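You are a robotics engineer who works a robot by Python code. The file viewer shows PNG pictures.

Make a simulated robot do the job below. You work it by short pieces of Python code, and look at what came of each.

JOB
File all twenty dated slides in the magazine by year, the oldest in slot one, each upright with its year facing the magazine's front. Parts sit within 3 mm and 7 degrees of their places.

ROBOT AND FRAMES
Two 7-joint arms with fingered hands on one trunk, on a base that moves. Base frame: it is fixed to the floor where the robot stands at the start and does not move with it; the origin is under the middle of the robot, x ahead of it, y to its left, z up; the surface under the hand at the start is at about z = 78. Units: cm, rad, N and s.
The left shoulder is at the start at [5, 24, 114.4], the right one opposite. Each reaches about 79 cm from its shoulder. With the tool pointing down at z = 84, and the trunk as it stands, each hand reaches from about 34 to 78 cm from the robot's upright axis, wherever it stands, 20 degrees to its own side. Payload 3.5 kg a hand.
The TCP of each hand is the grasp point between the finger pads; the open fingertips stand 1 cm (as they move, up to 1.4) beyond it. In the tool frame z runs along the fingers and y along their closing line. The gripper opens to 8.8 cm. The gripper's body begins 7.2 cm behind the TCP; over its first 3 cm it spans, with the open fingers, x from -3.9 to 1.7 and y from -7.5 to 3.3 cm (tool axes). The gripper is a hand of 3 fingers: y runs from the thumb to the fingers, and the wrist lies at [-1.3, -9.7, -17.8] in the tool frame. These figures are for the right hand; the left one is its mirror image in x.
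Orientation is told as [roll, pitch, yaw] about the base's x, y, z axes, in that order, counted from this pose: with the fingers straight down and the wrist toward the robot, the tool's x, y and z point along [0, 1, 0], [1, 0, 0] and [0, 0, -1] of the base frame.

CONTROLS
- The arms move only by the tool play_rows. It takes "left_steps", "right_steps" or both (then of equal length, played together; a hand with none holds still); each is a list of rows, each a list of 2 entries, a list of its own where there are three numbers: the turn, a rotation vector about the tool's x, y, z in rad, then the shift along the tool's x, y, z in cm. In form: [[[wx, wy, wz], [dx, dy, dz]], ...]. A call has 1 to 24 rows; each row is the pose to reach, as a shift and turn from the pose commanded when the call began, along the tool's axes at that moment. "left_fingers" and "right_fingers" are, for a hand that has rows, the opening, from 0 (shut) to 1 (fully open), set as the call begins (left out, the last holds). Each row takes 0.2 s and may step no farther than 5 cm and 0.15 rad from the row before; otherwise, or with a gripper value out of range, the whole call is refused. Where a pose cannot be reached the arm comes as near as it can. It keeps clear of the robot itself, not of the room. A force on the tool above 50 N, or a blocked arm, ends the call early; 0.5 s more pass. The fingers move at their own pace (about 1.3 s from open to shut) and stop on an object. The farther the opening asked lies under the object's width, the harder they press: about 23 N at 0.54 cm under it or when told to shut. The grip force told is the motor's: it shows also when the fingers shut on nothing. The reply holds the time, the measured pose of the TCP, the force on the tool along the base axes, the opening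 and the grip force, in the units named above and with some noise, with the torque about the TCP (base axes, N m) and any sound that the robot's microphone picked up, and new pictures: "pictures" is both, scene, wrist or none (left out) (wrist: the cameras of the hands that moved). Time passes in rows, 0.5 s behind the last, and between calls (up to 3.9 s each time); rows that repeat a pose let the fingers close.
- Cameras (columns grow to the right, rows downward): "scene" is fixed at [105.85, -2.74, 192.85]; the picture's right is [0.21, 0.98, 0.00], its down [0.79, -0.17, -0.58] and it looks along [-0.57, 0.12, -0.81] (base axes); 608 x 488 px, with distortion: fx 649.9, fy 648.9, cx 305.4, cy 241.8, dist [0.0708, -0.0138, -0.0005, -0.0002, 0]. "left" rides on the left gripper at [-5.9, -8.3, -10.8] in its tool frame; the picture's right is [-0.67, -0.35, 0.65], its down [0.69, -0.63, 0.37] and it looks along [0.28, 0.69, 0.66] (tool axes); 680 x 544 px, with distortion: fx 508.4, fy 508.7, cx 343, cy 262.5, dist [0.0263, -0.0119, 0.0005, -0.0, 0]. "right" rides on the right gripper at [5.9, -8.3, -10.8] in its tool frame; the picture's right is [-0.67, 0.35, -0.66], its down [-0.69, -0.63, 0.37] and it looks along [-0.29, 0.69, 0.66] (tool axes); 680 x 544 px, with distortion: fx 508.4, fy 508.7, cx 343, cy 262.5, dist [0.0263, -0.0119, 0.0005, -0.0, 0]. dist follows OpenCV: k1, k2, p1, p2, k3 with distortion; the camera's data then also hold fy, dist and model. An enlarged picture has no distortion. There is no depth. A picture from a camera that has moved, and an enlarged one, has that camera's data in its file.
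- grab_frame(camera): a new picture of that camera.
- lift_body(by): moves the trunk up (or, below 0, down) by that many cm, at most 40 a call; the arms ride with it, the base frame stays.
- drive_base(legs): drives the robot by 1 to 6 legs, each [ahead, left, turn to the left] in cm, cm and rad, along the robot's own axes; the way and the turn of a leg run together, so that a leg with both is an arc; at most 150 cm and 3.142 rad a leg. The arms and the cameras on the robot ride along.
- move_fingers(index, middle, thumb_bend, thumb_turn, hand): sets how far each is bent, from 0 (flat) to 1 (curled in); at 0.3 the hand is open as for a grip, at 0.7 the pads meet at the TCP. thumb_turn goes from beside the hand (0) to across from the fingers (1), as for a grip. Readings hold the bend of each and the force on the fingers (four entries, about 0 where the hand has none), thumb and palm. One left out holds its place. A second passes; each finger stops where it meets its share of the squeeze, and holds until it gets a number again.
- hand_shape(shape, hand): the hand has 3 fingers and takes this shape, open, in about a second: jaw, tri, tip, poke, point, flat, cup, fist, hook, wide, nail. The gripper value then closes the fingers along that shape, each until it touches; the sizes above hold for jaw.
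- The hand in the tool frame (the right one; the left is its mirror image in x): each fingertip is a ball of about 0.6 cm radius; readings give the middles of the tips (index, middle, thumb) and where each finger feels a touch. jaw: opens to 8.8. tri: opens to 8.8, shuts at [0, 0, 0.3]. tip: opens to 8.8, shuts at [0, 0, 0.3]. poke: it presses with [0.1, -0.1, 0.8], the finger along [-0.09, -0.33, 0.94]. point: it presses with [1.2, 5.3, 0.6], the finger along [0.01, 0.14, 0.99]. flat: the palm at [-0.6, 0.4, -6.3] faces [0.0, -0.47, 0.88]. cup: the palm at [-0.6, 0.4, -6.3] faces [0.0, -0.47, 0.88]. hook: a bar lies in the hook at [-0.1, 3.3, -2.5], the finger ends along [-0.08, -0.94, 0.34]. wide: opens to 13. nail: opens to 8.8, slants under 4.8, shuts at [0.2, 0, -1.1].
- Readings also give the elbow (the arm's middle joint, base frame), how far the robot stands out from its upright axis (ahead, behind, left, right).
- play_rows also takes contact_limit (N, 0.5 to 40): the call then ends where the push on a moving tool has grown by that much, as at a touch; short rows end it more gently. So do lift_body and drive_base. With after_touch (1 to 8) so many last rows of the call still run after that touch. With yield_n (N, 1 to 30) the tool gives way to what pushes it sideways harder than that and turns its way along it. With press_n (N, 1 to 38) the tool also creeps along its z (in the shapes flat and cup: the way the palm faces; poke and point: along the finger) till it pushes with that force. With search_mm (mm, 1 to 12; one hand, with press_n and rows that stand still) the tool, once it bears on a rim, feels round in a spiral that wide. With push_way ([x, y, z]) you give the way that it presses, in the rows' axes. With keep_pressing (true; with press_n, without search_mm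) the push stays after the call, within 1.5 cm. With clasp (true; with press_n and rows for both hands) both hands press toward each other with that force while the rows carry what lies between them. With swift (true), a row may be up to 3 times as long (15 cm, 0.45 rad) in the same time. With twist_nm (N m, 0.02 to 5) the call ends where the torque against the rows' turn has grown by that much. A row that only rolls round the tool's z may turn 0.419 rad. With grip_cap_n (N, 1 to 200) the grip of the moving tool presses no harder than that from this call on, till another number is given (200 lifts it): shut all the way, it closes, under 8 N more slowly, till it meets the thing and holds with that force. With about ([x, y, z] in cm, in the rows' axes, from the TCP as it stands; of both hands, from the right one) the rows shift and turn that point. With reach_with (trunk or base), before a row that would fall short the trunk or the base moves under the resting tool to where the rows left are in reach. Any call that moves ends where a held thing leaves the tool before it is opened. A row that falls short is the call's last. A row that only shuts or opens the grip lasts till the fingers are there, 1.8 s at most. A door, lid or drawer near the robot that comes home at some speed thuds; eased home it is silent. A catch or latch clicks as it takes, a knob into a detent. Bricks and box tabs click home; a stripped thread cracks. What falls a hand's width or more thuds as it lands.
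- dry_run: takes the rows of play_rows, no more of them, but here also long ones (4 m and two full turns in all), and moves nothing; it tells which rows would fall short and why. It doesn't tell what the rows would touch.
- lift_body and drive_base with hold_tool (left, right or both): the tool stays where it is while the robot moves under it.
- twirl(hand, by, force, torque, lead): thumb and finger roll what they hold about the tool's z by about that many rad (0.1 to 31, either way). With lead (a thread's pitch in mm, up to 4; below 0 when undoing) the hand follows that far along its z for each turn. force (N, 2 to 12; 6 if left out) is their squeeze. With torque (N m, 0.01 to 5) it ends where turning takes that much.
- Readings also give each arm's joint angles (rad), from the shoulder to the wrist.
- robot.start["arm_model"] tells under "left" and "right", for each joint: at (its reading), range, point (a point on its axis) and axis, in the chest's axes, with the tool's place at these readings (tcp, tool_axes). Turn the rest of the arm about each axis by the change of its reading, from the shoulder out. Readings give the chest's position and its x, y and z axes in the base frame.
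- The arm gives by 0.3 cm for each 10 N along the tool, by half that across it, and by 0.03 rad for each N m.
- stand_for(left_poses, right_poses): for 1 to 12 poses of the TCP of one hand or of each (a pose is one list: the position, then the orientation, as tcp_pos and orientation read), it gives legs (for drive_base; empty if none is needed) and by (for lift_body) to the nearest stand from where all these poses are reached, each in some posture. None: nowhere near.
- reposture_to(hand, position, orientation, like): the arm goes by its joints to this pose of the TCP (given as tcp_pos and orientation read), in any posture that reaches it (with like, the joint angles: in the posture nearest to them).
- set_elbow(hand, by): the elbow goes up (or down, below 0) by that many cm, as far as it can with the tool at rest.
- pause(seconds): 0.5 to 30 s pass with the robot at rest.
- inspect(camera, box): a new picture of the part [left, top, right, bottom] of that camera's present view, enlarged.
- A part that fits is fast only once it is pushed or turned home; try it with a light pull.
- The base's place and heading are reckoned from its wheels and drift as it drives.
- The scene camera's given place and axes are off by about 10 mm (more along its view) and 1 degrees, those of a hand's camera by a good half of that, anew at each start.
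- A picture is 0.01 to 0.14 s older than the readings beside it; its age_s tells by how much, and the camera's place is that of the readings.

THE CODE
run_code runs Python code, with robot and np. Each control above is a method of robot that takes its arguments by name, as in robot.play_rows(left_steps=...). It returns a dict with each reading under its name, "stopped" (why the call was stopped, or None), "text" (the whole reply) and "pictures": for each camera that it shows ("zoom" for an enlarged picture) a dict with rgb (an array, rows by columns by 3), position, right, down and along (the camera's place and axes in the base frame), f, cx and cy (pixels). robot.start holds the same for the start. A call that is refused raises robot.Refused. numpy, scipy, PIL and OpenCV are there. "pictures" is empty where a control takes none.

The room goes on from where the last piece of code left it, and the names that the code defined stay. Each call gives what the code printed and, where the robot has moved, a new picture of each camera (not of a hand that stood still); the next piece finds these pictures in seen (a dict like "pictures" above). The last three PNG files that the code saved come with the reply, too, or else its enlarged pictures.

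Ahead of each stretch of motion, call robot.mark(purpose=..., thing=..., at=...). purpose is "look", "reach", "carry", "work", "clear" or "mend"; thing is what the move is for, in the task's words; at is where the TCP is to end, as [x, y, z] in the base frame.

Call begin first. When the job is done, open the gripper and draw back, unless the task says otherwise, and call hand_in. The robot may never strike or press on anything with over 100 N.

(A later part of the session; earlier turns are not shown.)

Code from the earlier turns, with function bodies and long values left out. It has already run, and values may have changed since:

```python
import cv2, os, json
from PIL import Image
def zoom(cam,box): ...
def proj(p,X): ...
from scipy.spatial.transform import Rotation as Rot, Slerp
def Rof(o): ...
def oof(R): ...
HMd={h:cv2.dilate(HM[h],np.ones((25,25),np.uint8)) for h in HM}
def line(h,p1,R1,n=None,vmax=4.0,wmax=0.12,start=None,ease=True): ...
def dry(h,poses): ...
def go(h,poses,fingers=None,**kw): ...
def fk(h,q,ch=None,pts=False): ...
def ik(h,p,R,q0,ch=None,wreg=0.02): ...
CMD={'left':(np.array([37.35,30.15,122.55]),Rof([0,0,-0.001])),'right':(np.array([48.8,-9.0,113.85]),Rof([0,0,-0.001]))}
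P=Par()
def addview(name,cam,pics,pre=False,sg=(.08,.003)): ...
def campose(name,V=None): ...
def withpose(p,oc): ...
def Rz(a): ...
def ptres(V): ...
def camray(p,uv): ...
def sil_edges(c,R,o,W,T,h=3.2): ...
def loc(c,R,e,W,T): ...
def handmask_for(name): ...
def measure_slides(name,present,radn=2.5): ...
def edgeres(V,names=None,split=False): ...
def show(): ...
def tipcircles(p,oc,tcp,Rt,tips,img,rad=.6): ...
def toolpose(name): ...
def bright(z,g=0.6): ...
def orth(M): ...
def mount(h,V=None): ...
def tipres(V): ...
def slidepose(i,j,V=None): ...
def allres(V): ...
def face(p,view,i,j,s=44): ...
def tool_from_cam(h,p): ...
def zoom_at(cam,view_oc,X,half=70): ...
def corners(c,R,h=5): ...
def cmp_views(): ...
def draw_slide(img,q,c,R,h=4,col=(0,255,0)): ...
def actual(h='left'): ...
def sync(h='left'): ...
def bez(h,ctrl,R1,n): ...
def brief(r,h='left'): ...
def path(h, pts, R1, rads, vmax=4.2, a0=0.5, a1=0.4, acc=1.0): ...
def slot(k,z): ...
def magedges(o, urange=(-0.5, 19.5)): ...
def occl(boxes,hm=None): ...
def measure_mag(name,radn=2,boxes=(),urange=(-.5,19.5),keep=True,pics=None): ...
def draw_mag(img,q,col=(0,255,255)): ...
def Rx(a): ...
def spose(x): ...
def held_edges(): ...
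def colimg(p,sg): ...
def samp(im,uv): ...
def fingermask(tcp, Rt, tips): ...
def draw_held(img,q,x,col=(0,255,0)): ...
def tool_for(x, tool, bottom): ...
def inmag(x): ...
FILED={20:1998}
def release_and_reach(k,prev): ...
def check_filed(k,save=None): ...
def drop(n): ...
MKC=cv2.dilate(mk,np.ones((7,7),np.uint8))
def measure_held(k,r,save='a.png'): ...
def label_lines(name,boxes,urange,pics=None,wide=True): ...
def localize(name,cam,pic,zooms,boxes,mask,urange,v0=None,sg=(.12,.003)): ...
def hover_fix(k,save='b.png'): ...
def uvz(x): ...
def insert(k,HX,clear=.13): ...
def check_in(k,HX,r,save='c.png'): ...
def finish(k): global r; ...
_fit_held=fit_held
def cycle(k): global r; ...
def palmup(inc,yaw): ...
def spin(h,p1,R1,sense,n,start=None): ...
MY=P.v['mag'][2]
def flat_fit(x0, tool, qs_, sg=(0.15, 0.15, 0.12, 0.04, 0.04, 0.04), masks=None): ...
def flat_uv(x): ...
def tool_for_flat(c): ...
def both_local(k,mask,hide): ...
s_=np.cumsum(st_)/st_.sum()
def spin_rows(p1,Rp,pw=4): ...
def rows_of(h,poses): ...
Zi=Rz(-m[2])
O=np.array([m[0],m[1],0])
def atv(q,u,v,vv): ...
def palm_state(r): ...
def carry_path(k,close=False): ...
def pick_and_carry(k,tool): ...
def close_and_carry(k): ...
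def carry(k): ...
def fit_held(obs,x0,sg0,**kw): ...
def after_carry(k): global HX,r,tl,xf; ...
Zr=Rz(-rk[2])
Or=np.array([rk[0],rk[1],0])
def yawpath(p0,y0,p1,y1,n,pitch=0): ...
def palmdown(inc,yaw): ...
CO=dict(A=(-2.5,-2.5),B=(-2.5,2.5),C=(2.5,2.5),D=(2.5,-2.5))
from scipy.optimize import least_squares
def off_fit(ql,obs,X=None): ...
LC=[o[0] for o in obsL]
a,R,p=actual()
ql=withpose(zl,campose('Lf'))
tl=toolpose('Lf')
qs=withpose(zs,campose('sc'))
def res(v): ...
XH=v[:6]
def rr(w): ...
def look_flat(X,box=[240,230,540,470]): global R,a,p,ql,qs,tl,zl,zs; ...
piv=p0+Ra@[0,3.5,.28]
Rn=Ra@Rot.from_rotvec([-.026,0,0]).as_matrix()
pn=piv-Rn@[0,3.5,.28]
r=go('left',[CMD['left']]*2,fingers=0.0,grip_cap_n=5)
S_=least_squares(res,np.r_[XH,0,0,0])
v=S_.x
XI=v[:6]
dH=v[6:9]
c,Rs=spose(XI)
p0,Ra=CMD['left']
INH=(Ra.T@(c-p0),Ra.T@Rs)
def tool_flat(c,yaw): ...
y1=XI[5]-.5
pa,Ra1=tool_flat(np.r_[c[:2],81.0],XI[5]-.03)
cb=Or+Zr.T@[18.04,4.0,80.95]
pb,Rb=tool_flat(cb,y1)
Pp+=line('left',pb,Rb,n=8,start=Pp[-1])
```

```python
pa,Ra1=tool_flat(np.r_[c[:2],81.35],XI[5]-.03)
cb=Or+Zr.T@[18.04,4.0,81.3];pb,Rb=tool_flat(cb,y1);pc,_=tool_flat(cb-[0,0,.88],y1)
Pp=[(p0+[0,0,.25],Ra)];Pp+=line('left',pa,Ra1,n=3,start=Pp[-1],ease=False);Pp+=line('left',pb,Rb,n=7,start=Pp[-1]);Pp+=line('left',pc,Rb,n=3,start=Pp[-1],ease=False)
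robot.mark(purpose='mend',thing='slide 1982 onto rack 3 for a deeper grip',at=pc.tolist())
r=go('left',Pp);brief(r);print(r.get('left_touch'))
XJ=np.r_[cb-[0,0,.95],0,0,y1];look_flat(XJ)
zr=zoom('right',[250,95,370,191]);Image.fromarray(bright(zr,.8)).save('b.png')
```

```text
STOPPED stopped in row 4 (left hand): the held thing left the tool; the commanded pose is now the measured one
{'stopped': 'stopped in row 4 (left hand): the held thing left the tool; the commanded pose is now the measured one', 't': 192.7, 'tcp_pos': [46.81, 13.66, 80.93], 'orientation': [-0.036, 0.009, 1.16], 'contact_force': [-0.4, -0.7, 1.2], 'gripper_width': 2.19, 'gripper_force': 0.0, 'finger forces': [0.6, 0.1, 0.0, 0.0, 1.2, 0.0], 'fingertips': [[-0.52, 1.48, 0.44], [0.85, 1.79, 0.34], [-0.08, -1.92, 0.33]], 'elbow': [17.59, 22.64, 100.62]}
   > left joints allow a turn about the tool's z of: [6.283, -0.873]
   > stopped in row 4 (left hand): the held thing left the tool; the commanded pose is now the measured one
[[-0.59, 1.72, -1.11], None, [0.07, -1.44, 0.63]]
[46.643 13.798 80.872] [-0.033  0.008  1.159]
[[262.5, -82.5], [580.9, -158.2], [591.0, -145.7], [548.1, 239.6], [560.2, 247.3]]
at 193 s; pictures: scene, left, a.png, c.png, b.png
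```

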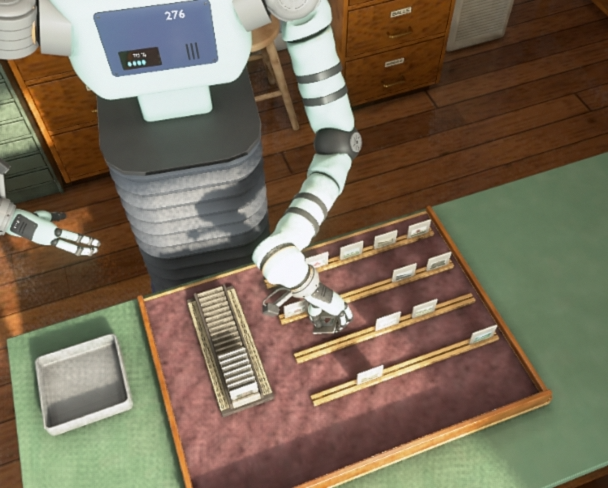

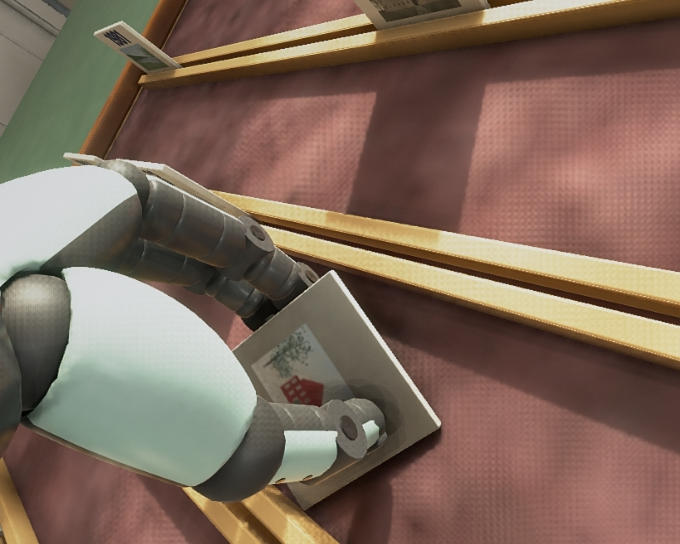

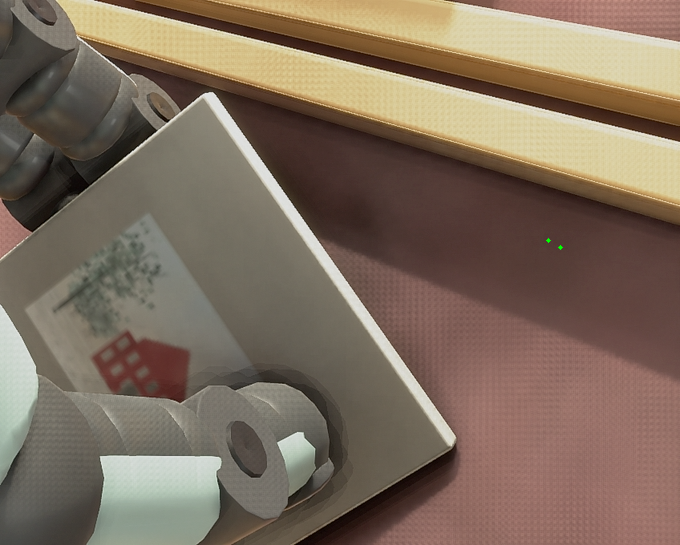

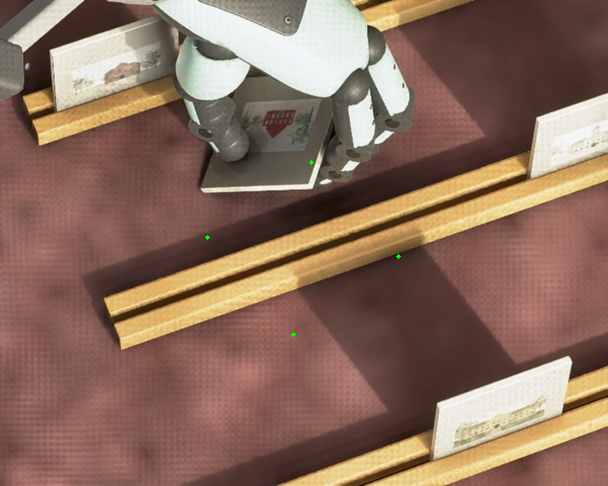

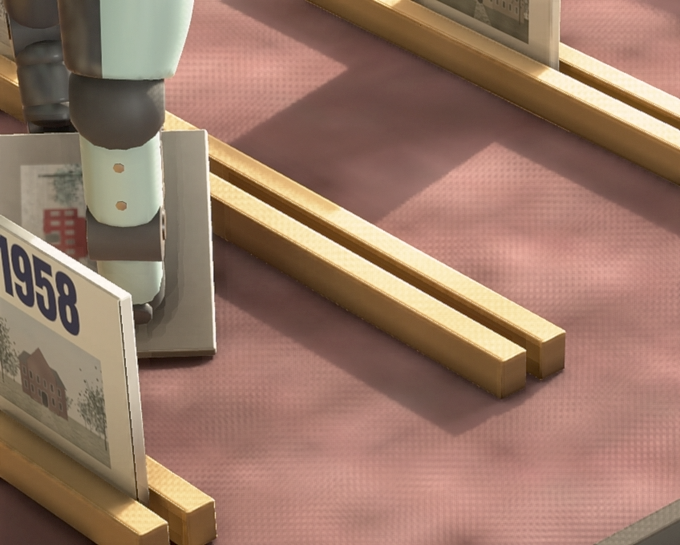

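```python
pl=withpose(p,campose('Lf'));qr=withpose(zr,campose('Rf'))
obsL=[((2.5,2.5,.15),(207,93)),((2.5,2.5,-.15),(216,96)),((2.5,-2.5,.15),(447,448)),((2.5,-2.5,-.15),(456,443))]
obsS=[((2.5,-2.5,.15),(201,189)),((2.5,2.5,.15),(312,184))]
def res2(v):
    c,Rs=spose(v[:6]);d=v[6:9];out=[]
    for X,uv in obsL: out+=list((proj(ql,c+Rs@X-d)[0]-uv)/2)
    out+=list((proj(pl,c+Rs@[-2.5,-2.5,.15]-d)[0]-[304,508])/1.5)
    for X,uv in obsS: out+=list((proj(qs,c+Rs@X)[0]-uv)/1.5)
    out+=[((c+Rs@[x,-2.5,-.15])[2]-79.18)/.15 for x in (-2.5,2.5)]+list(d/.2)
    return out
S_=least_squares(res2,np.r_[46.3,13.5,80.8,.6,0,-.45,0,0,0]);v=S_.x;print(v,np.round(S_.fun,1))
XK=v[:6];dH=v[6:9];c,Rs=spose(XK)
for nm,(x,y) in CO.items():print(nm,Zr@(c+Rs@[x,y,-.15]-Or),'tool',tl[1].T@(c+Rs@[x,y,0]-tl[0]-dH), proj(qr,c+Rs@[x,y,.15]))
for t in r['left_fingertips']:
    X=tl[0]+dH+tl[1]@t;print('tip',Zr@(X-Or),'in slide',Rs.T@(X-c))
print(r['text'])
im=bright(p,.8)
for h in (.15,-.15): cv2.polylines(im,[(proj(pl,[c+Rs@[x,y,h]-dH for x,y in CO.values()])*16).astype(np.int32)],True,(0,255,0),1,cv2.LINE_AA,4)
Image.fromarray(im).save('a.png')
p0,Ra=tl[0]+dH,tl[1];CMD['left']=(p0,Ra)
def yawpath(p1,o1,n=12,start=None):
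    p0,Ra=start or CMD['left'];o0=np.array(oof(Ra));return [(p0+(np.array(p1)-p0)*s,Rof(o0+(np.array(o1)-o0)*s)) for s in np.linspace(0,1,n+1)[1:]]
up=(p0+[0,0,9],Rof([0,0,1.16]))
for k in (13,9,5):
  for y in (MY-np.pi,MY+np.pi):
    print(k,y,dry('left',[up]+yawpath(slot(k,88),[0,0,y],start=up))[:700]);print()
```

```text
[45.953 13.81  80.618  0.549 -0.019 -0.544  0.052 -0.013 -0.041] [-0.4  1.4  0.2 -1.1  0.9  0.8 -0.6 -1.3 -0.1  0.2  0.1 -1.2 -0.1  1.1 -0.3  0.3  0.3 -0.1 -0.2]
A [10.181  4.889 79.137] tool [ 3.476 -2.045  1.47 ] [[-41.29  340.644]]
B [12.859  8.208 81.747] tool [ 2.873  2.166 -1.157] [[-42.607 121.722]]
C [16.713  5.024 81.842] tool [-2.082  1.502 -1.084] [[200.643 113.487]]
D [14.035  1.705 79.232] tool [-1.479 -2.709  1.543] [[207.639 331.316]]
tip [15.36   5.735 80.396] in slide [ 0.977  1.492 -1.195]
tip [14.359  6.725 80.448] in slide [-0.423  1.64  -1.193]
tip [13.185  3.085 80.52 ] in slide [ 0.991 -1.367  0.7  ]
t: 192.7
left_tcp_pos: [46.81, 13.66, 80.93]
left_orientation: [-0.036, 0.009, 1.16]
left_contact_force: [-0.4, -0.7, 1.2]
left_ft_torque: [-0.02, 0.03, -0.01]
left_gripper_width: 2.19
left_gripper_force: 0.0
left_shape: jaw
left_bend: [0.62, 0.59, 0.59, 1.0]
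left_finger forces: [0.6, 0.1, 0.0, 0.0, 1.2, 0.0]
left_fingertips: [[-0.52, 1.48, 0.44], [0.85, 1.79, 0.34], [-0.08, -1.92, 0.33]]
left_touch: [[-0.59, 1.72, -1.11], -, [0.07, -1.44, 0.63]]
left_joint angles: [0.415, 0.283, -0.607, 1.457, 0.546, -2.121, 2.506]
left_elbow: [17.59, 22.64, 100.62]
right_tcp_pos: [26.82, -28.69, 98.28]
right_orientation: [0.752, -0.005, 0.601]
right_contact_force: [-0.6, 1.1, -1.0]
right_ft_torque: [0.0, 0.01, 0.0]
right_gripper_width: 8.77
right_gripper_force: 0.1
right_shape: jaw
right_bend: [0.3, 0.3, 0.3, 0.97]
right_finger forces: [0.0, 0.0, 0.1, 0.0, 0.0, 0.1]
right_fingertips: [[0.5, 4.84, 0.22], [-0.94, 4.97, 0.28], [0.0, -5.0, 0.07]]
right_joint angles: [1.524, 1.555, -2.4, 2.243, -2.52, -0.387, -1.674]
right_elbow: [16.87, -58.56, 134.17]
left joints allow a turn about the tool's z of: [6.283, -0.873]
trunk travel left (down, up): [-34.5, 11.0]
robot x, y, heading: [1.4, -7.76, 0.006]
stands out: [48.2, 23.9, 37.2, 58.8]
chest position: [-0.34, -7.61, 126.91]
chest axes: [[0.9994, 0.0007, -0.0352], [-0.0006, 1.0, 0.001], [0.0352, -0.001, 0.9994]]
stopped in row 4 (left hand): the held thing left the tool; the commanded pose is now the measured one
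13 -2.995553768363234 left hand would fall short: row 12, 13 (row 12: the arm is stretched; short by 0.5 cm and 0.105 rad; the last pose is in reach with the trunk moved by -15.0 cm; with reach_with the robot looks for a place from which the rows are in reach)
left fingertips at the last pose, as now bent (base frame): [[48.1, -5.4, 87.5], [48.0, -6.8, 87.6], [51.6, -5.4, 87.6]]

13 3.287631538816352 left hand would fall short: row 5, 6, 7, 8, 9, 10, 11, 12, 13 (row 5: the arm would meet the robot's body; short by 1.7 cm and 0.175 rad; the last pose is in reach with the trunk moved by -15.0 cm; with reach_with the robot looks for a place from which the rows are in reach)
left fingertips at the last pose, as now bent (base frame): [[48.1, -5.4, 87.5], [48.0, -6.8, 87.6], [51.6, -5.4, 87.6]]

9 -2.995553768363234 every row is in reach
left fingertips at the last pose, as now bent (base frame): [[43.4, -6.1, 87.5], [43.3, -7.5, 87.6], [46.8, -6.1, 87.6]]

9 3.287631538816352 left hand would fall short: row 4, 5, 6, 7, 8, 9, 10, 11, 12, 13 (row 4: the arm would meet the robot's body; short by 0.4 cm and 0.052 rad; another posture of the arm reaches the last pose; with reach_with the robot looks for a place from which the rows are in reach)
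left fingertips at the last pose, as now bent (base frame): [[43.4, -6.1, 87.5], [43.3, -7.5, 87.6], [46.8, -6.1, 87.6]]

5 -2.995553768363234 every row is in reach
left fingertips at the last pose, as now bent (base frame): [[38.6, -6.8, 87.5], [38.5, -8.3, 87.6], [42.1, -6.8, 87.6]]

5 3.287631538816352 left hand would fall short: row 4, 5, 6, 7, 8, 9, 10, 11, 12, 13 (row 4: the arm would meet the robot's body; short by 0.9 cm and 0.087 rad; another posture of the arm reaches the last pose; with reach_with the robot looks for a place from which the rows are in reach)
left fingertips at the last pose, as now bent (base frame): [[38.6, -6.8, 87.5], [38.5, -8.3, 87.6], [42.1, -6.8, 87.6]]
at 193 s; pictures: scene, a.png
```

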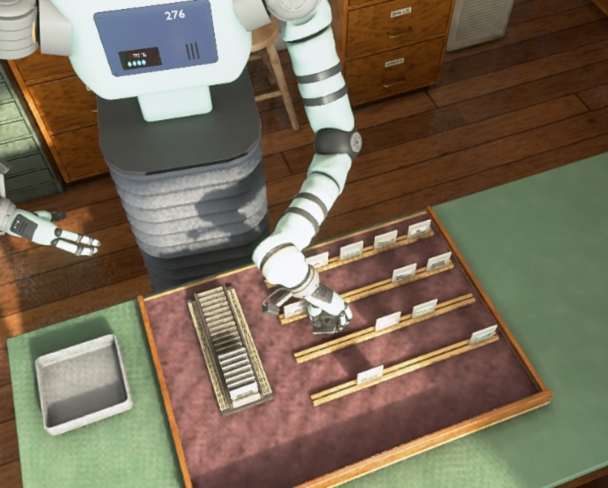

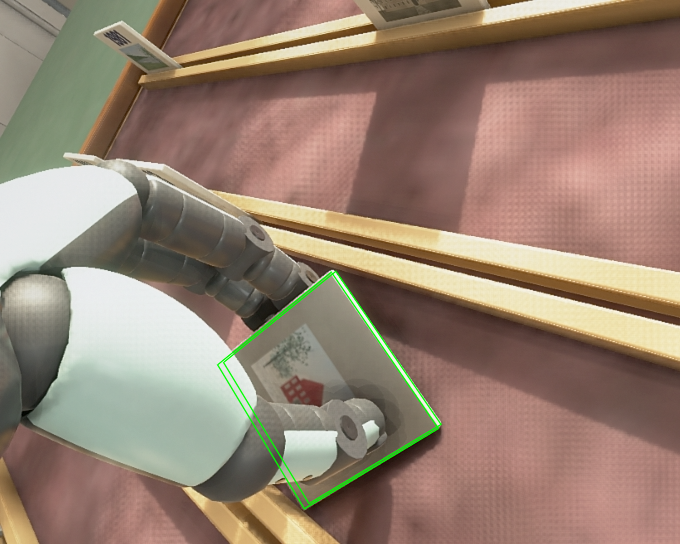

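```python
c,Rs=spose(XK);Tt=Rs[:,0].copy();Tt[2]=0;Tt/=np.linalg.norm(Tt);Nn=np.cross([0,0,1],Tt);E0=c+Rs@[0,-2.5,-.15];E0[2]=79.18
p0,Ra=CMD['left'];q0=p0+Ra@[0,0,.33];print('start s,w,h',(q0-E0)@Tt,(q0-E0)@Nn,q0[2]-79.18)
Rv=Rof([0,0,np.arctan2(Nn[1],Nn[0])]);w_=Rot.from_matrix(Ra.T@Rv).as_rotvec()
th0=XK[3];w0=(q0-E0)@Nn;th1=np.arccos(np.cos(th0)-(w0+.1)/5);print(np.degrees(th1))
Pp=[]
for f in [.07,.2,.36,.53,.7,.85,.95,1]:
    th=th0+(th1-th0)*f;Rr=Ra@Rot.from_rotvec(w_*f).as_matrix()
    qq=q0+Nn*5*(np.cos(th)-np.cos(th0))+np.array([0,0,5*(np.sin(th)-np.sin(th0))+.05*f])+Tt*(1.0-(q0-E0)@Tt)*f
    Pp.append((qq-Rr@[0,0,.33],Rr))
print(qq,qq[2]-79.18)
robot.mark(purpose='mend',thing='slide 1982: stand it up between the fingers',at=Pp[-1][0].tolist())
r=go('left',Pp,fingers=0.29,contact_limit=4);brief(r);print(r.get('left_touch'))
XL=np.r_[E0+Rz(XK[5])@Rx(1.3)@[0,2.5,.15],1.3,0,XK[5]];look_flat(XL)
zr=zoom('right',[215,85,335,181]);Image.fromarray(bright(zr,.8)).save('b.png')
```

```text
start s,w,h 0.6315189571048379 2.414953365932442 1.3213763023109237
69.51997805381012
[45.716 11.436 82.625] 3.4447426045580443
{'stopped': None, 't': 194.7, 'tcp_pos': [45.87, 11.45, 83.05], 'orientation': [-0.002, -0.005, 1.037], 'contact_force': [-0.7, 0.8, 0.0], 'gripper_width': 2.49, 'gripper_force': 0.1, 'finger forces': [0.0, 0.1, 0.0, 0.0, 0.0, 0.0], 'fingertips': [[-0.41, 1.92, 0.45], [0.93, 1.83, 0.29], [-0.01, -1.96, 0.27]], 'elbow': [17.4, 21.8, 100.25]}
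   > left joints allow a turn about the tool's z of: [1.92, -0.698]
None
[45.802 11.484 82.998] [ 0.    -0.006  1.033]
[[-54.5, 396.4], [190.4, 152.9], [187.4, 139.1], [449.2, 324.4], [442.7, 309.9]]
at 195 s; pictures: scene, left, a.png, c.png, b.png
```

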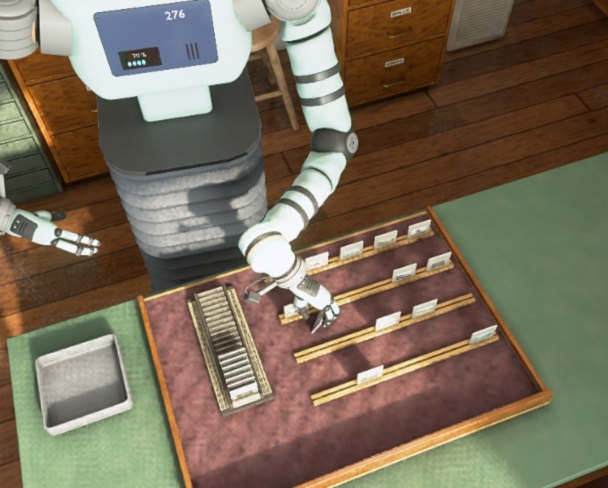

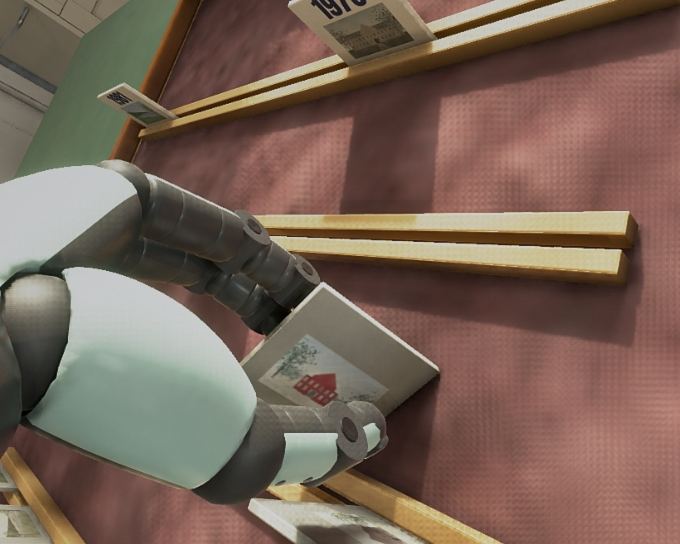

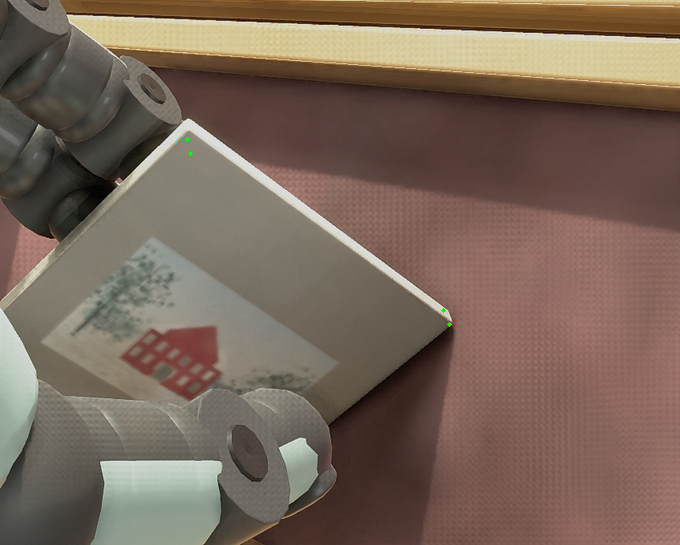

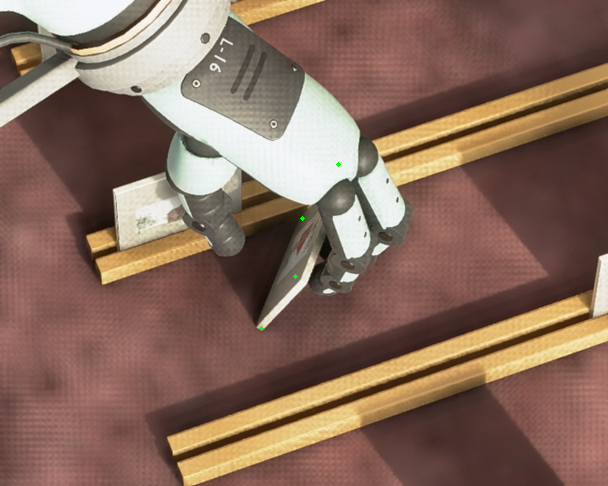

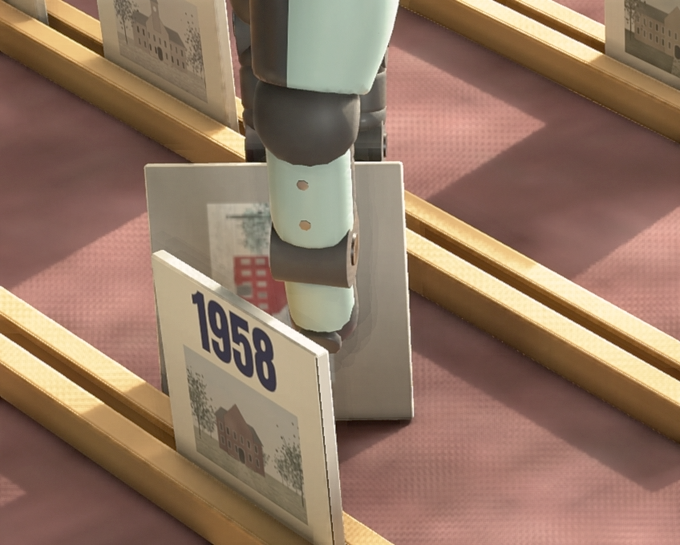

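```python
obsL=[((2.5,2.5,.15),(189,131)),((2.5,2.5,-.15),(188,119)),((2.5,-2.5,.15),(452,324)),((2.5,-2.5,-.15),(449,311))]
obsS=[((2.5,-2.5,.15),(258,327)),((2.5,2.5,-.15),(311,277))]
qr=withpose(zr,campose('Rf'))
def res3(v):
    c,Rs=spose(v[:6]);d=v[6:9];out=[]
    for X,uv in obsL: out+=list((proj(ql,c+Rs@X-d)[0]-uv)/2)
    for X,uv in obsS: out+=list((proj(qs,c+Rs@X)[0]-uv)/3)
    for X,uv in [((2.5,2.5,.15),(402,166)),((-2.5,2.5,.15),(145,167)),((2.5,-2.5,.15),(414,419))]: out+=list((proj(qr,c+Rs@X)[0]+v[9:11]-uv)/3)
    out+=[((c+Rs@[x,-2.5,-.15])[2]-79.18)/.05 for x in (-2.5,2.5)]+list(d/.15)+list(v[9:11]/15)
    return out
S_=least_squares(res3,np.r_[XL,0,0,0,0,0]);v=S_.x;print(v,np.round(S_.fun,1))
XL=v[:6];dH=v[6:9];c,Rs=spose(XL);CMD['left']=(tl[0]+dH,tl[1])
for nm,(x,y) in CO.items():print(nm,Zr@(c+Rs@[x,y,-.15]-Or))
for t in r['left_fingertips']:print('tip in slide',Rs.T@(tl[0]+dH+tl[1]@t-c))
Tt=Rs[:,0].copy();Tt[2]=0;Tt/=np.linalg.norm(Tt);Nn=np.cross([0,0,1],Tt);E0=c+Rs@[0,-2.5,-.15];E0[2]=79.18
Rv=Rof([0,0,np.arctan2(Nn[1],Nn[0])]);al=np.radians(32);R1=Rv@Rot.from_rotvec([0,al,0]).as_matrix()
G=E0+Tt*1.0-Nn*.05+[0,0,3.35];p1=G-R1@[0,0,.3]
p0,Ra=CMD['left'];w_=Rot.from_matrix(Ra.T@R1).as_rotvec();q0=p0+Ra@[0,0,.3]
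Proll=[]
for f in [.06,.2,.38,.56,.74,.88,.97,1]:
    Rr=Ra@Rot.from_rotvec(w_*f).as_matrix();Proll.append((q0+(G-q0)*f-Rr@[0,0,.3],Rr))
print('cam',Zi@(p1+R1@[-5.9,-8.3,-10.8]-O))
R2=Rof([0,0,MY])@Rot.from_rotvec([0,al-np.pi/2,0]).as_matrix();p2=slot(8,83.2+3.5)+Rz(MY)@[0,.85,0]-R2@[0,0,.3]
pu=p1+[0,0,6]
print(dry('left',Proll+[(pu,R1)]+line('left',p2+[0,0,2],R2,n=8,start=(pu,R1))+[(p2,R2),(p2-[0,0,2.7],R2)]))
```

```text
[45.183 12.603 81.575  1.211 -0.003 -0.555 -0.15   0.024 -0.041 11.729 17.589] [ 0.1  0.2 -0.   0.1  0.5  0.2 -0.7 -0.3 -0.  -0.6 -0.1  1.7 -0.  -0.8 -0.4  0.   0.2  0.6 -0.1  0.2 -1.   0.2 -0.3  0.8  1.2]
A [10.076  4.858 79.174]
B [11.2    6.213 83.854]
C [15.02   2.987 83.87 ]
D [13.895  1.632 79.19 ]
tip in slide [ 1.354  1.318 -0.836]
tip in slide [ 0.017  1.431 -0.671]
tip in slide [1.024 0.098 2.858]
cam [16.049  4.044 88.817]
every row is in reach
left fingertips at the last pose, as now bent (base frame): [[45.5, -5.8, 84.4], [45.4, -5.0, 83.2], [41.6, -6.0, 84.0]]
at 195 s; pictures: scene
```

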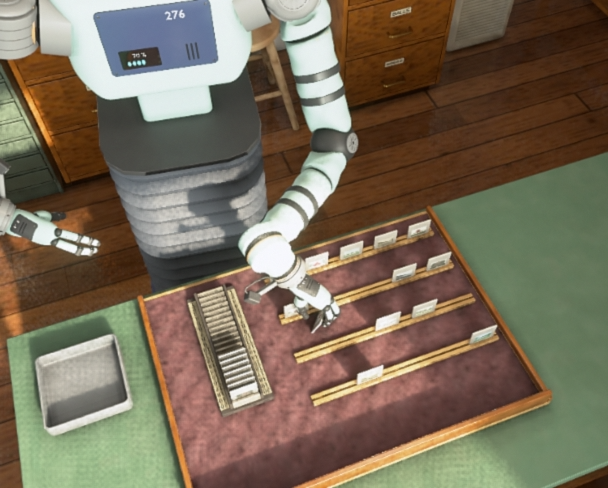

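```python
q_=np.array(r['left_joint angles']);ch=(np.array(r['chest position']),np.array(r['chest axes']).T)
G=E0+Tt*1.0+Nn*.1+[0,0,3.35];p1=G-R1@[0,0,.3]
Proll=[]
for f in [.06,.2,.38,.56,.74,.88,.97,1]:
    Rr=Ra@Rot.from_rotvec(w_*f).as_matrix();Proll.append((q0+(G-q0)*f-Rr@[0,0,.3],Rr))
for pp,RR in Proll[3::4]+[(pu,R1)]+line('left',p2+[0,0,2],R2,n=6,start=(pu,R1))+[(p2-[0,0,2.7],R2)]:
    q_,e=ik('left',pp,RR,q_,ch);J=fk('left',q_,ch,True)[2];print(q_.round(2),round(e,2),'elbow',J[3].round(0),'wrist',J[5].round(0))
r=go('left',Proll,fingers=0.125,contact_limit=3);brief(r);print(r.get('left_touch'))
XL2=np.r_[E0+Rz(XL[5])@Rx(1.45)@[0,2.5,.15],1.45,0,XL[5]];look_flat(XL2,[220,250,520,490])
zr=zoom('right',[215,85,335,181]);Image.fromarray(bright(zr,.8)).save('b.png')
```

```text
[ 0.53  0.12 -0.54  1.28  0.64 -2.45  2.35] 0.0 elbow [ 20.  17. 102.] wrist [ 44.   1. 100.]
[ 0.67  0.02 -0.5   0.96  0.67 -2.54  2.31] 0.0 elbow [ 24.  13. 104.] wrist [48. -1. 99.]
[ 0.61 -0.08 -0.27  1.19  0.6  -2.84  2.3 ] 0.0 elbow [ 22.  11. 103.] wrist [ 48.  -1. 105.]
[ 0.56 -0.04 -0.33  1.33  0.64 -2.78  2.26] 0.0 elbow [ 21.  12. 102.] wrist [ 46.  -1. 106.]
[ 0.45  0.08 -0.45  1.62  0.71 -2.52  2.16] 0.0 elbow [ 18.  16. 100.] wrist [ 41.   1. 108.]
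[ 0.34  0.27 -0.56  1.86  0.66 -1.99  2.  ] 0.0 elbow [ 15.  22. 100.] wrist [ 36.   4. 107.]
[ 0.23  0.4  -0.63  1.93  0.52 -1.31  1.8 ] 0.0 elbow [ 12.  26. 100.] wrist [ 33.   7. 104.]
[ 0.18  0.46 -0.68  1.85  0.42 -0.75  1.62] 0.0 elbow [ 10.  28. 100.] wrist [32.  8. 99.]
[ 0.18  0.47 -0.72  1.78  0.39 -0.51  1.55] 0.0 elbow [ 10.  28. 100.] wrist [31.  9. 97.]
[ 0.18  0.44 -0.76  1.61  0.33 -0.33  1.49] 0.0 elbow [10. 27. 99.] wrist [31.  9. 93.]
{'stopped': None, 't': 196.7, 'tcp_pos': [46.05, 11.41, 82.65], 'orientation': [0.561, 0.007, 1.016], 'contact_force': [0.7, 0.1, -0.1], 'gripper_width': 1.03, 'gripper_force': 0.1, 'finger forces': [0.0, 0.0, 0.0, 0.1, 0.1, 0.0], 'fingertips': [[-0.46, 1.11, 0.41], [0.9, 1.13, 0.32], [0.0, -1.26, 0.26]], 'elbow': [23.89, 13.43, 104.08]}
   > left joints allow a turn about the tool's z of: [2.618, -0.349]
None
[45.876 11.389 82.766] [0.563 0.008 1.018]
[[93.9, 439.5], [148.2, 200.2], [143.9, 181.2], [523.7, 185.7], [514.5, 168.9]]
at 197 s; pictures: scene, left, a.png, c.png, b.png
```

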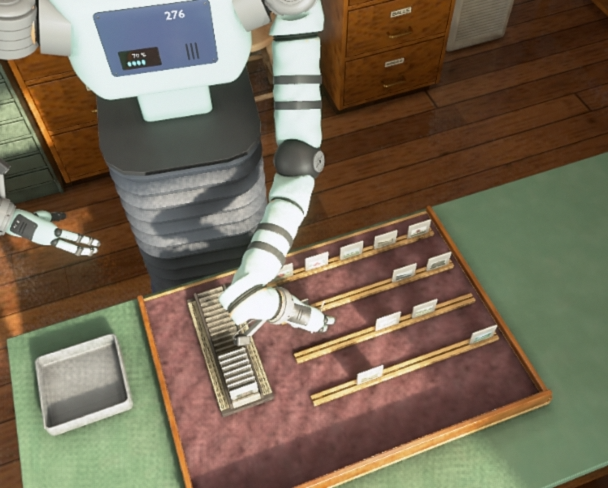

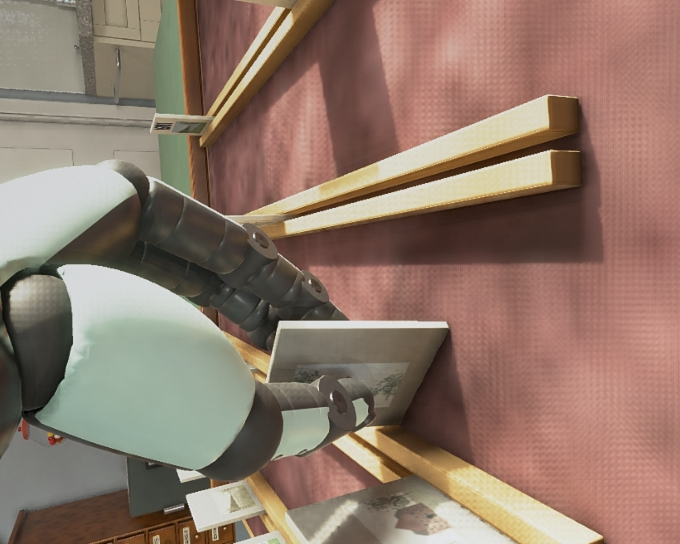

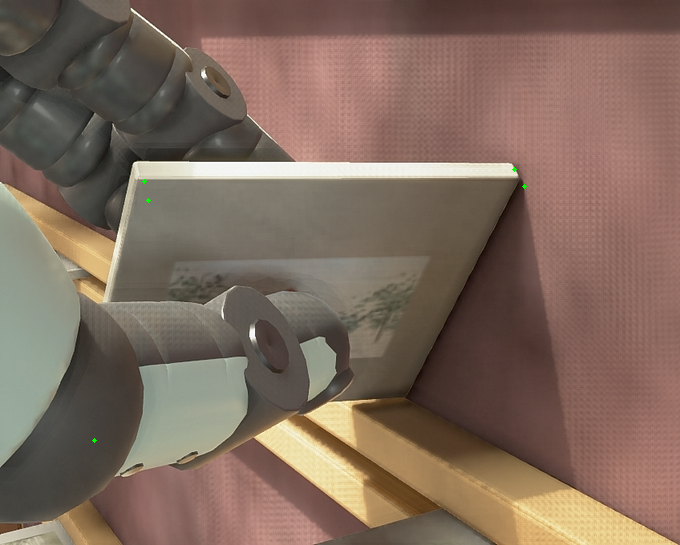

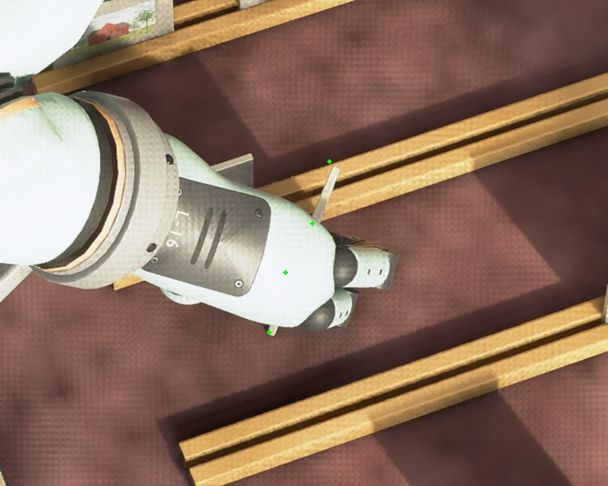

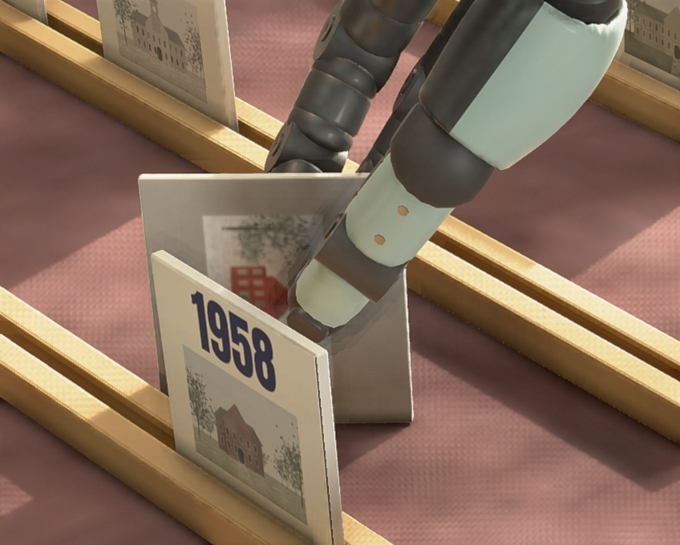

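```python
robot.mark(purpose='mend',thing='slide 1982: pinch its faces and lift',at=(CMD['left'][0]+[0,0,1.5]).tolist())
r=go('left',[CMD['left']]*2,fingers=0.0,grip_cap_n=10);brief(r);print(r.get('left_touch'))
f=r['left_finger forces']
if not r['stopped'] and min(f[0],f[1])>.8 and f[4]>3:
    p0,Ra=CMD['left'];r=go('left',line('left',p0+[.15,0,1.5],Ra,n=4));brief(r);print(r.get('left_touch'))
XM=np.r_[E0+Nn*.1+[.15,0,4.0],np.pi/2,0,XL[5]];look_flat(XM,[220,250,520,490])
zr=zoom('right',[215,75,335,171]);Image.fromarray(bright(zr,.8)).save('b.png')
```

```text
{'stopped': None, 't': 197.8, 'tcp_pos': [46.05, 11.43, 82.64], 'orientation': [0.561, 0.008, 1.016], 'contact_force': [1.0, -0.8, 0.1], 'gripper_width': 0.04, 'gripper_force': 10.1, 'finger forces': [6.3, 2.9, 0.0, 0.0, 9.0, 0.1], 'fingertips': [[-0.52, 0.38, 0.28], [0.93, 0.6, 0.32], [0.0, -0.59, 0.2]], 'elbow': [23.65, 13.49, 103.72]}
   > left joints allow a turn about the tool's z of: [2.618, -0.349]
[[-0.41, 0.14, 0.23], [1.03, 0.21, 0.32], [0.0, -0.23, 0.26]]
{'stopped': None, 't': 198.9, 'tcp_pos': [46.15, 11.34, 84.09], 'orientation': [0.561, 0.008, 1.018], 'contact_force': [0.2, -1.0, 0.1], 'gripper_width': 0.04, 'gripper_force': 10.1, 'finger forces': [6.4, 2.8, 0.0, 0.0, 9.1, 0.0], 'fingertips': [[-0.52, 0.38, 0.28], [1.05, 0.55, 0.2], [0.0, -0.59, 0.2]], 'elbow': [23.23, 13.25, 103.93]}
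   > left joints allow a turn about the tool's z of: [2.618, -0.349]
[[-0.45, 0.15, 0.29], [1.04, 0.26, 0.16], [-0.02, -0.17, 0.19]]
[46.024 11.378 84.17 ] [0.562 0.006 1.017]
[[93.1, 462.7], [148.7, 223.5], [141.3, 204.0], [510.1, 172.7], [499.0, 156.5]]
at 199 s; pictures: scene, left, a.png, c.png, b.png
```

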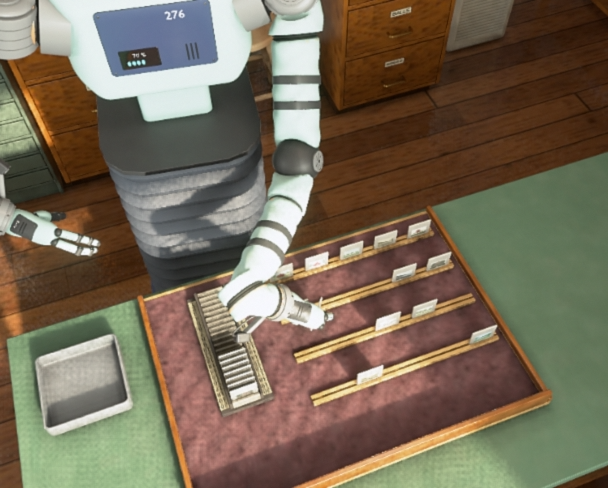

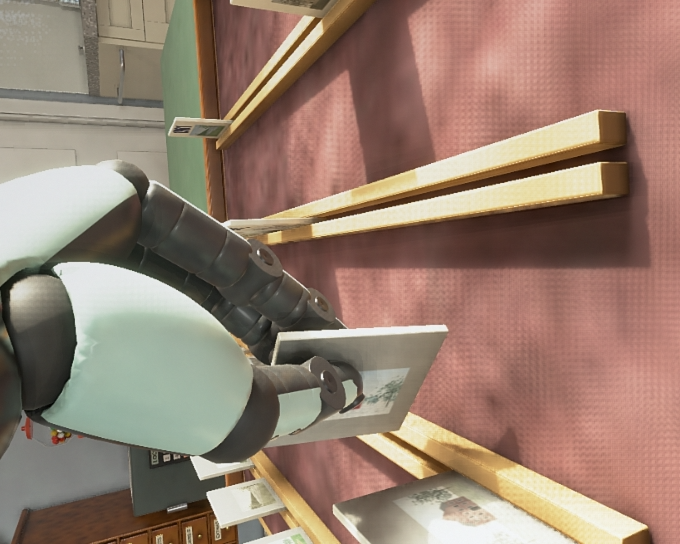

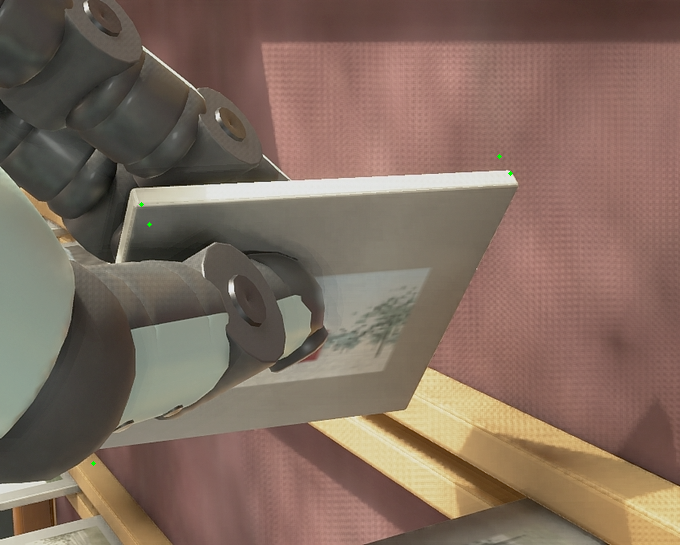

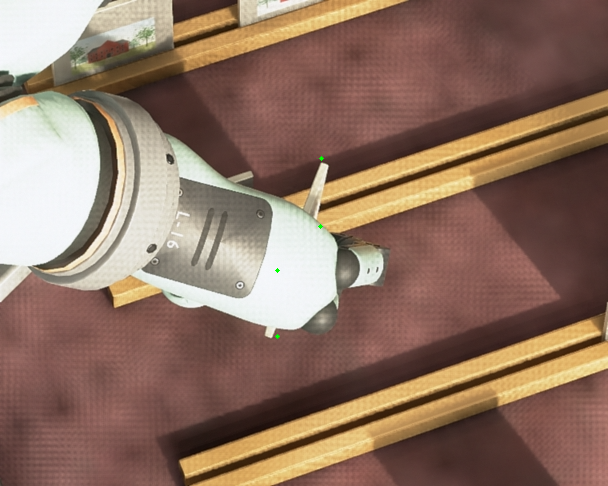

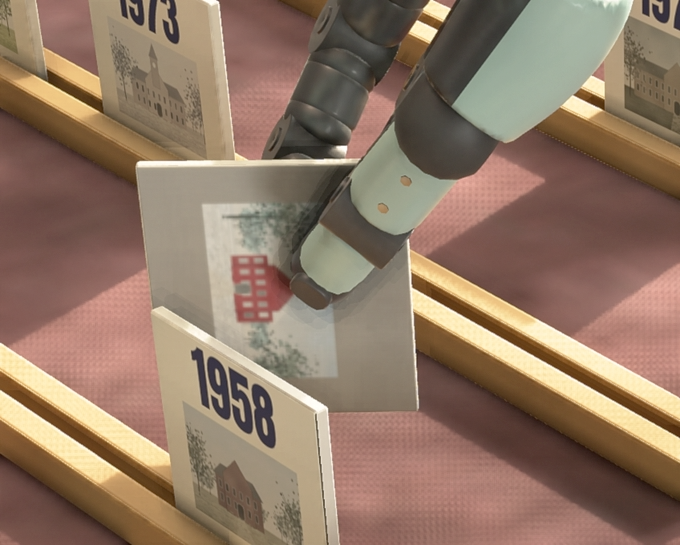

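```python
obsL=[((2.5,2.5,.15),(137,205)),((2.5,2.5,-.15),(133,187)),((2.5,-2.5,.15),(518,185)),((2.5,-2.5,-.15),(509,170)),((-2.5,-2.5,.15),(407,410))]
qr=withpose(zr,campose('Rf'));tipc=tl[0]+tl[1]@np.array([.5,0,0])*0+tl[1]@((np.array(r['left_fingertips'][2])+.66*np.array(r['left_fingertips'][0])+.34*np.array(r['left_fingertips'][1]))/2)
def res4(v):
    c,Rs=spose(v[:6]);out=[]
    for X,uv in obsL: out+=list((proj(ql,c+Rs@X)[0]-uv)/2)
    for X,uv in [((-2.5,2.5,.15),(137,167)),((2.5,-2.5,.15),(418,409))]: out+=list((proj(qr,c+Rs@X)[0]+v[6:8]-uv)/3)
    return out+[(Rs.T@(tipc-c))[2]/.08]+list(v[6:8]/25)
S_=least_squares(res4,np.r_[XM,0,0]);v=S_.x;print(v,np.round(S_.fun,1))
c,Rs=spose(v[:6]);INH=(tl[1].T@(c-tl[0]),tl[1].T@Rs);print(INH,[Rs.T@(tl[0]+tl[1]@t-c) for t in r['left_fingertips']])
Rback=Rz(MY)@np.array([[0,0,-1],[0,1,0],[1,0,0.]])  # slide x=up, y=left, z(back face)=toward robot
def tool_back(bottom): Rt=Rback@INH[1].T;return np.array(bottom)+[0,0,2.5]-Rt@INH[0],Rt
p2,R2=tool_back(slot(8,83.3));print(p2,oof(R2))
CMD['left']=tl;p0,Ra=tl;w_=Rot.from_matrix(Ra.T@R2).as_rotvec();print(np.linalg.norm(w_))
Pp=[]
B=np.array([p0,p0+[0,0,8],p0+[0,-2,9],p2+[0,0,6],p2])
from scipy.special import comb
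for s in s_:
    pos=sum(comb(4,i)*s**i*(1-s)**(4-i)*B[i] for i in range(5));f=np.clip((s-.04)/.9,0,1)
    Pp.append((pos,Ra@Rot.from_rotvec(w_*f).as_matrix()))
for pp,RR in Pp[::2]:
    cc=pp+RR@INH[0];Rr=RR@INH[1];print(np.round(Zi@(cc-O),1),'low corner',round(min((cc+Rr@[x,y,0])[2] for x,y in CO.values()),1),'cam',np.round(Zi@(pp+RR@[-5.9,-8.3,-10.8]-O),1))
t=dry('left',Pp);print(t)
if 'every row' in t:
    robot.mark(purpose='mend',thing='slide 1982 to a free slot for a regrip',at=p2.tolist())
    r=go('left',Pp);brief(r);print(r.get('left_touch'))
```

```text
[45.066 11.869 83.299  1.471  0.002 -0.547  6.826 18.57 ] [ 0.1  0.5 -0.2 -0.2  0.3  0.2 -0.  -0.7 -0.   0.3 -0.4 -0.9  0.4  0.8  0.8  0.3  0.7]
(array([ 0.444, -0.081,  1.309]), array([[-0.847,  0.53 ,  0.044],
       [ 0.007,  0.093, -0.996],
       [-0.531, -0.843, -0.083]])) [array([ 1.367,  0.4  , -0.416]), array([ 0.08 ,  1.315, -0.51 ]), array([0.962, 0.652, 0.579])]
[43.396 -5.639 86.872] [-1.011 -0.007  0.24 ]
1.7166414729192494
[12.6 17.9 83.9] low corner 81.4 cam [16.4  4.1 90.8]
[12.6 17.8 86. ] low corner 83.3 cam [15.5  4.5 94.3]
[12.6 17.2 87.7] low corner 84.7 cam [14.  5. 98.]
[12.5 16.1 89. ] low corner 85.8 cam [ 12.4   5.5 101. ]
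[12.2 14.6 89.9] low corner 86.5 cam [ 10.5   5.8 103.1]
[11.7 12.6 90.4] low corner 87.0 cam [  8.6   5.9 104.6]
[11.2 10.2 90.6] low corner 87.2 cam [  6.6   5.8 105.2]
[10.5  7.6 90.4] low corner 87.1 cam [  4.6   5.5 105.1]
[ 9.8  5.  89.9] low corner 86.7 cam [  2.8   5.4 104.2]
[ 9.1  2.6 89. ] low corner 86.1 cam [  1.2   5.4 102.6]
[ 8.6  0.8 87.8] low corner 85.1 cam [ -0.    5.9 100.2]
[ 8.4  0.  86.2] low corner 83.7 cam [-0.5  6.1 98. ]
every row is in reach
left fingertips at the last pose, as now bent (base frame): [[44.0, -6.1, 87.2], [44.0, -5.3, 85.9], [42.9, -6.0, 86.8]]
{'stopped': None, 't': 204.0, 'tcp_pos': [43.52, -5.48, 86.95], 'orientation': [-1.002, -0.009, 0.232], 'contact_force': [-0.1, 0.3, -0.7], 'gripper_width': 0.01, 'gripper_force': 9.8, 'finger forces': [6.5, 2.3, 0.1, 0.0, 8.9, 0.0], 'fingertips': [[-0.4, 0.34, 0.28], [1.05, 0.55, 0.2], [0.0, -0.59, 0.2]], 'elbow': [9.9, 27.64, 99.31]}
   > left joints allow a turn about the tool's z of: [5.236, -1.571]
[[-0.3, 0.13, 0.32], [1.01, 0.22, 0.16], [-0.08, -0.2, 0.33]]
at 204 s; pictures: scene, left
```

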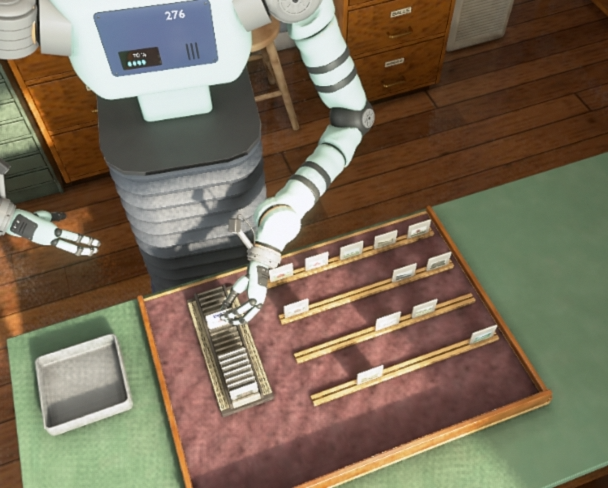

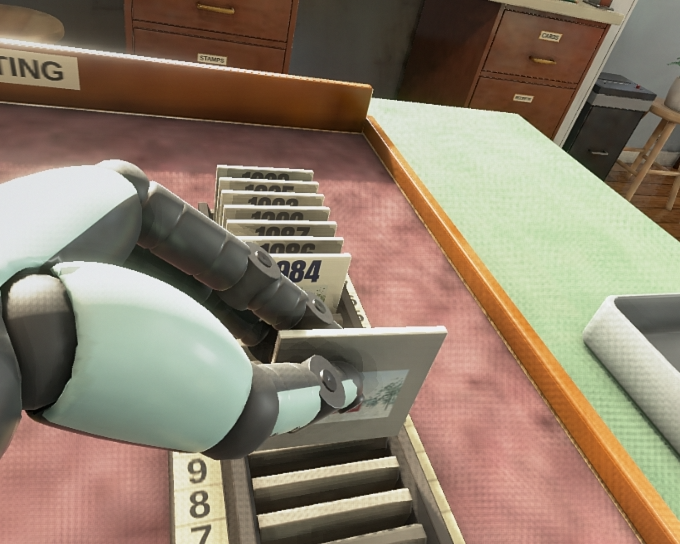

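```python
def meas_back(k,r,urange=(5,11),lbox=[160,290,478,544],low=None):
    a,R,p=actual();tips=np.array(r['left_fingertips']);Rg=Rz(MY)
    addview('Lh','left',[p],sg=(.15,.004));a,R=toolpose('Lh');drop('Lh')
    def top(a,R):
        Rs=R@INH[1]@(Rz(MY).T@Rback).T;return a+R@INH[0]+Rs@[0,0,2.5],Rs
    c0,Rs=top(a,R);boxes=[(c0,Rg)]+[(slot(m,85.2),Rg) for m in FILED if m<=16]
    zl=zoom('left',[250,290,490,482]);zl2=zoom('left',lbox)
    n=localize('Lh','left',p,[zl2],boxes,MKC,urange,sg=(.15,.004));tool=toolpose('Lh');a,Rt=tool;c0,Rs=top(a,Rt)
    pr=robot.grab_frame(camera='right')['pictures']['right'];addview('Rh','right',[pr]);P.v['v_Rh']=P.v['v_R6'].copy()
    zr=zoom_at('right',campose('Rh'),corners(c0,Rg,7.5))
    n2=localize('Rh','right',pr,[zr],boxes,HMd['right'],(-.5,k-.5),P.v['v_R6'],sg=(.05,.002))
    ql=withpose(zl,campose('Lh'));qr=withpose(zr,campose('Rh'));fm=fingermask(a,Rt,tips);hr=handmask_for('Rh');hl=handmask_for('Lh')
    obs=[(zl,ql,lambda q,X:hl(q,X)|(X[:,2]<82.5)),(zr,qr,lambda q,X:fm(q,X)|hr(q,X)|(X[:,2]<82.5))]
    x0=np.r_[c0,Rot.from_matrix(Rs).as_euler('xyz')]
    F=[_fit_held(obs,x0,[.1,.1,.1,.015,.03,.02],seed=s,N=600) for s in range(2)];x,scv=max(F,key=lambda f:f[1])
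    ims=[]
    for p_,q,_ in obs:
        im=bright(p_,.7);draw_held(im,q,x);ims.append(cv2.resize(im,(680,544)))
    Image.fromarray(np.hstack(ims)).save('a.png')
    im=bright(zl2,.7);draw_mag(im,withpose(zl2,campose('Lh')));Image.fromarray(im).save('b.png')
    print('edges',n,n2,'vL',P.v['v_Lh'],'vR',P.v['v_Rh']);print('rigid',inmag(x0));print([inmag(f[0]) for f in F])
    drop('Lh');drop('Rh');return x,tool,tips
HX=meas_back(8,r)
```

```text
edges (15, 1, 1.07) (16, 0, 0.94) vL [-0.126 -0.031  0.073 -0.01   0.001 -0.001] vR [ 0.015  0.167  0.046  0.001 -0.     0.001]
rigid slot 8 du -0.06 dv 0.12 zb 83.40 roll/tilt/yaw deg [-0.1  0.1 -0.4]
['slot 8 du -0.07 dv 0.10 zb 83.19 roll/tilt/yaw deg [ 0.5  2.1 -0.9]', 'slot 8 du -0.15 dv -0.01 zb 83.30 roll/tilt/yaw deg [ 1.1  0.7 -1.3]']
at 204 s; pictures: a.png, b.png
```

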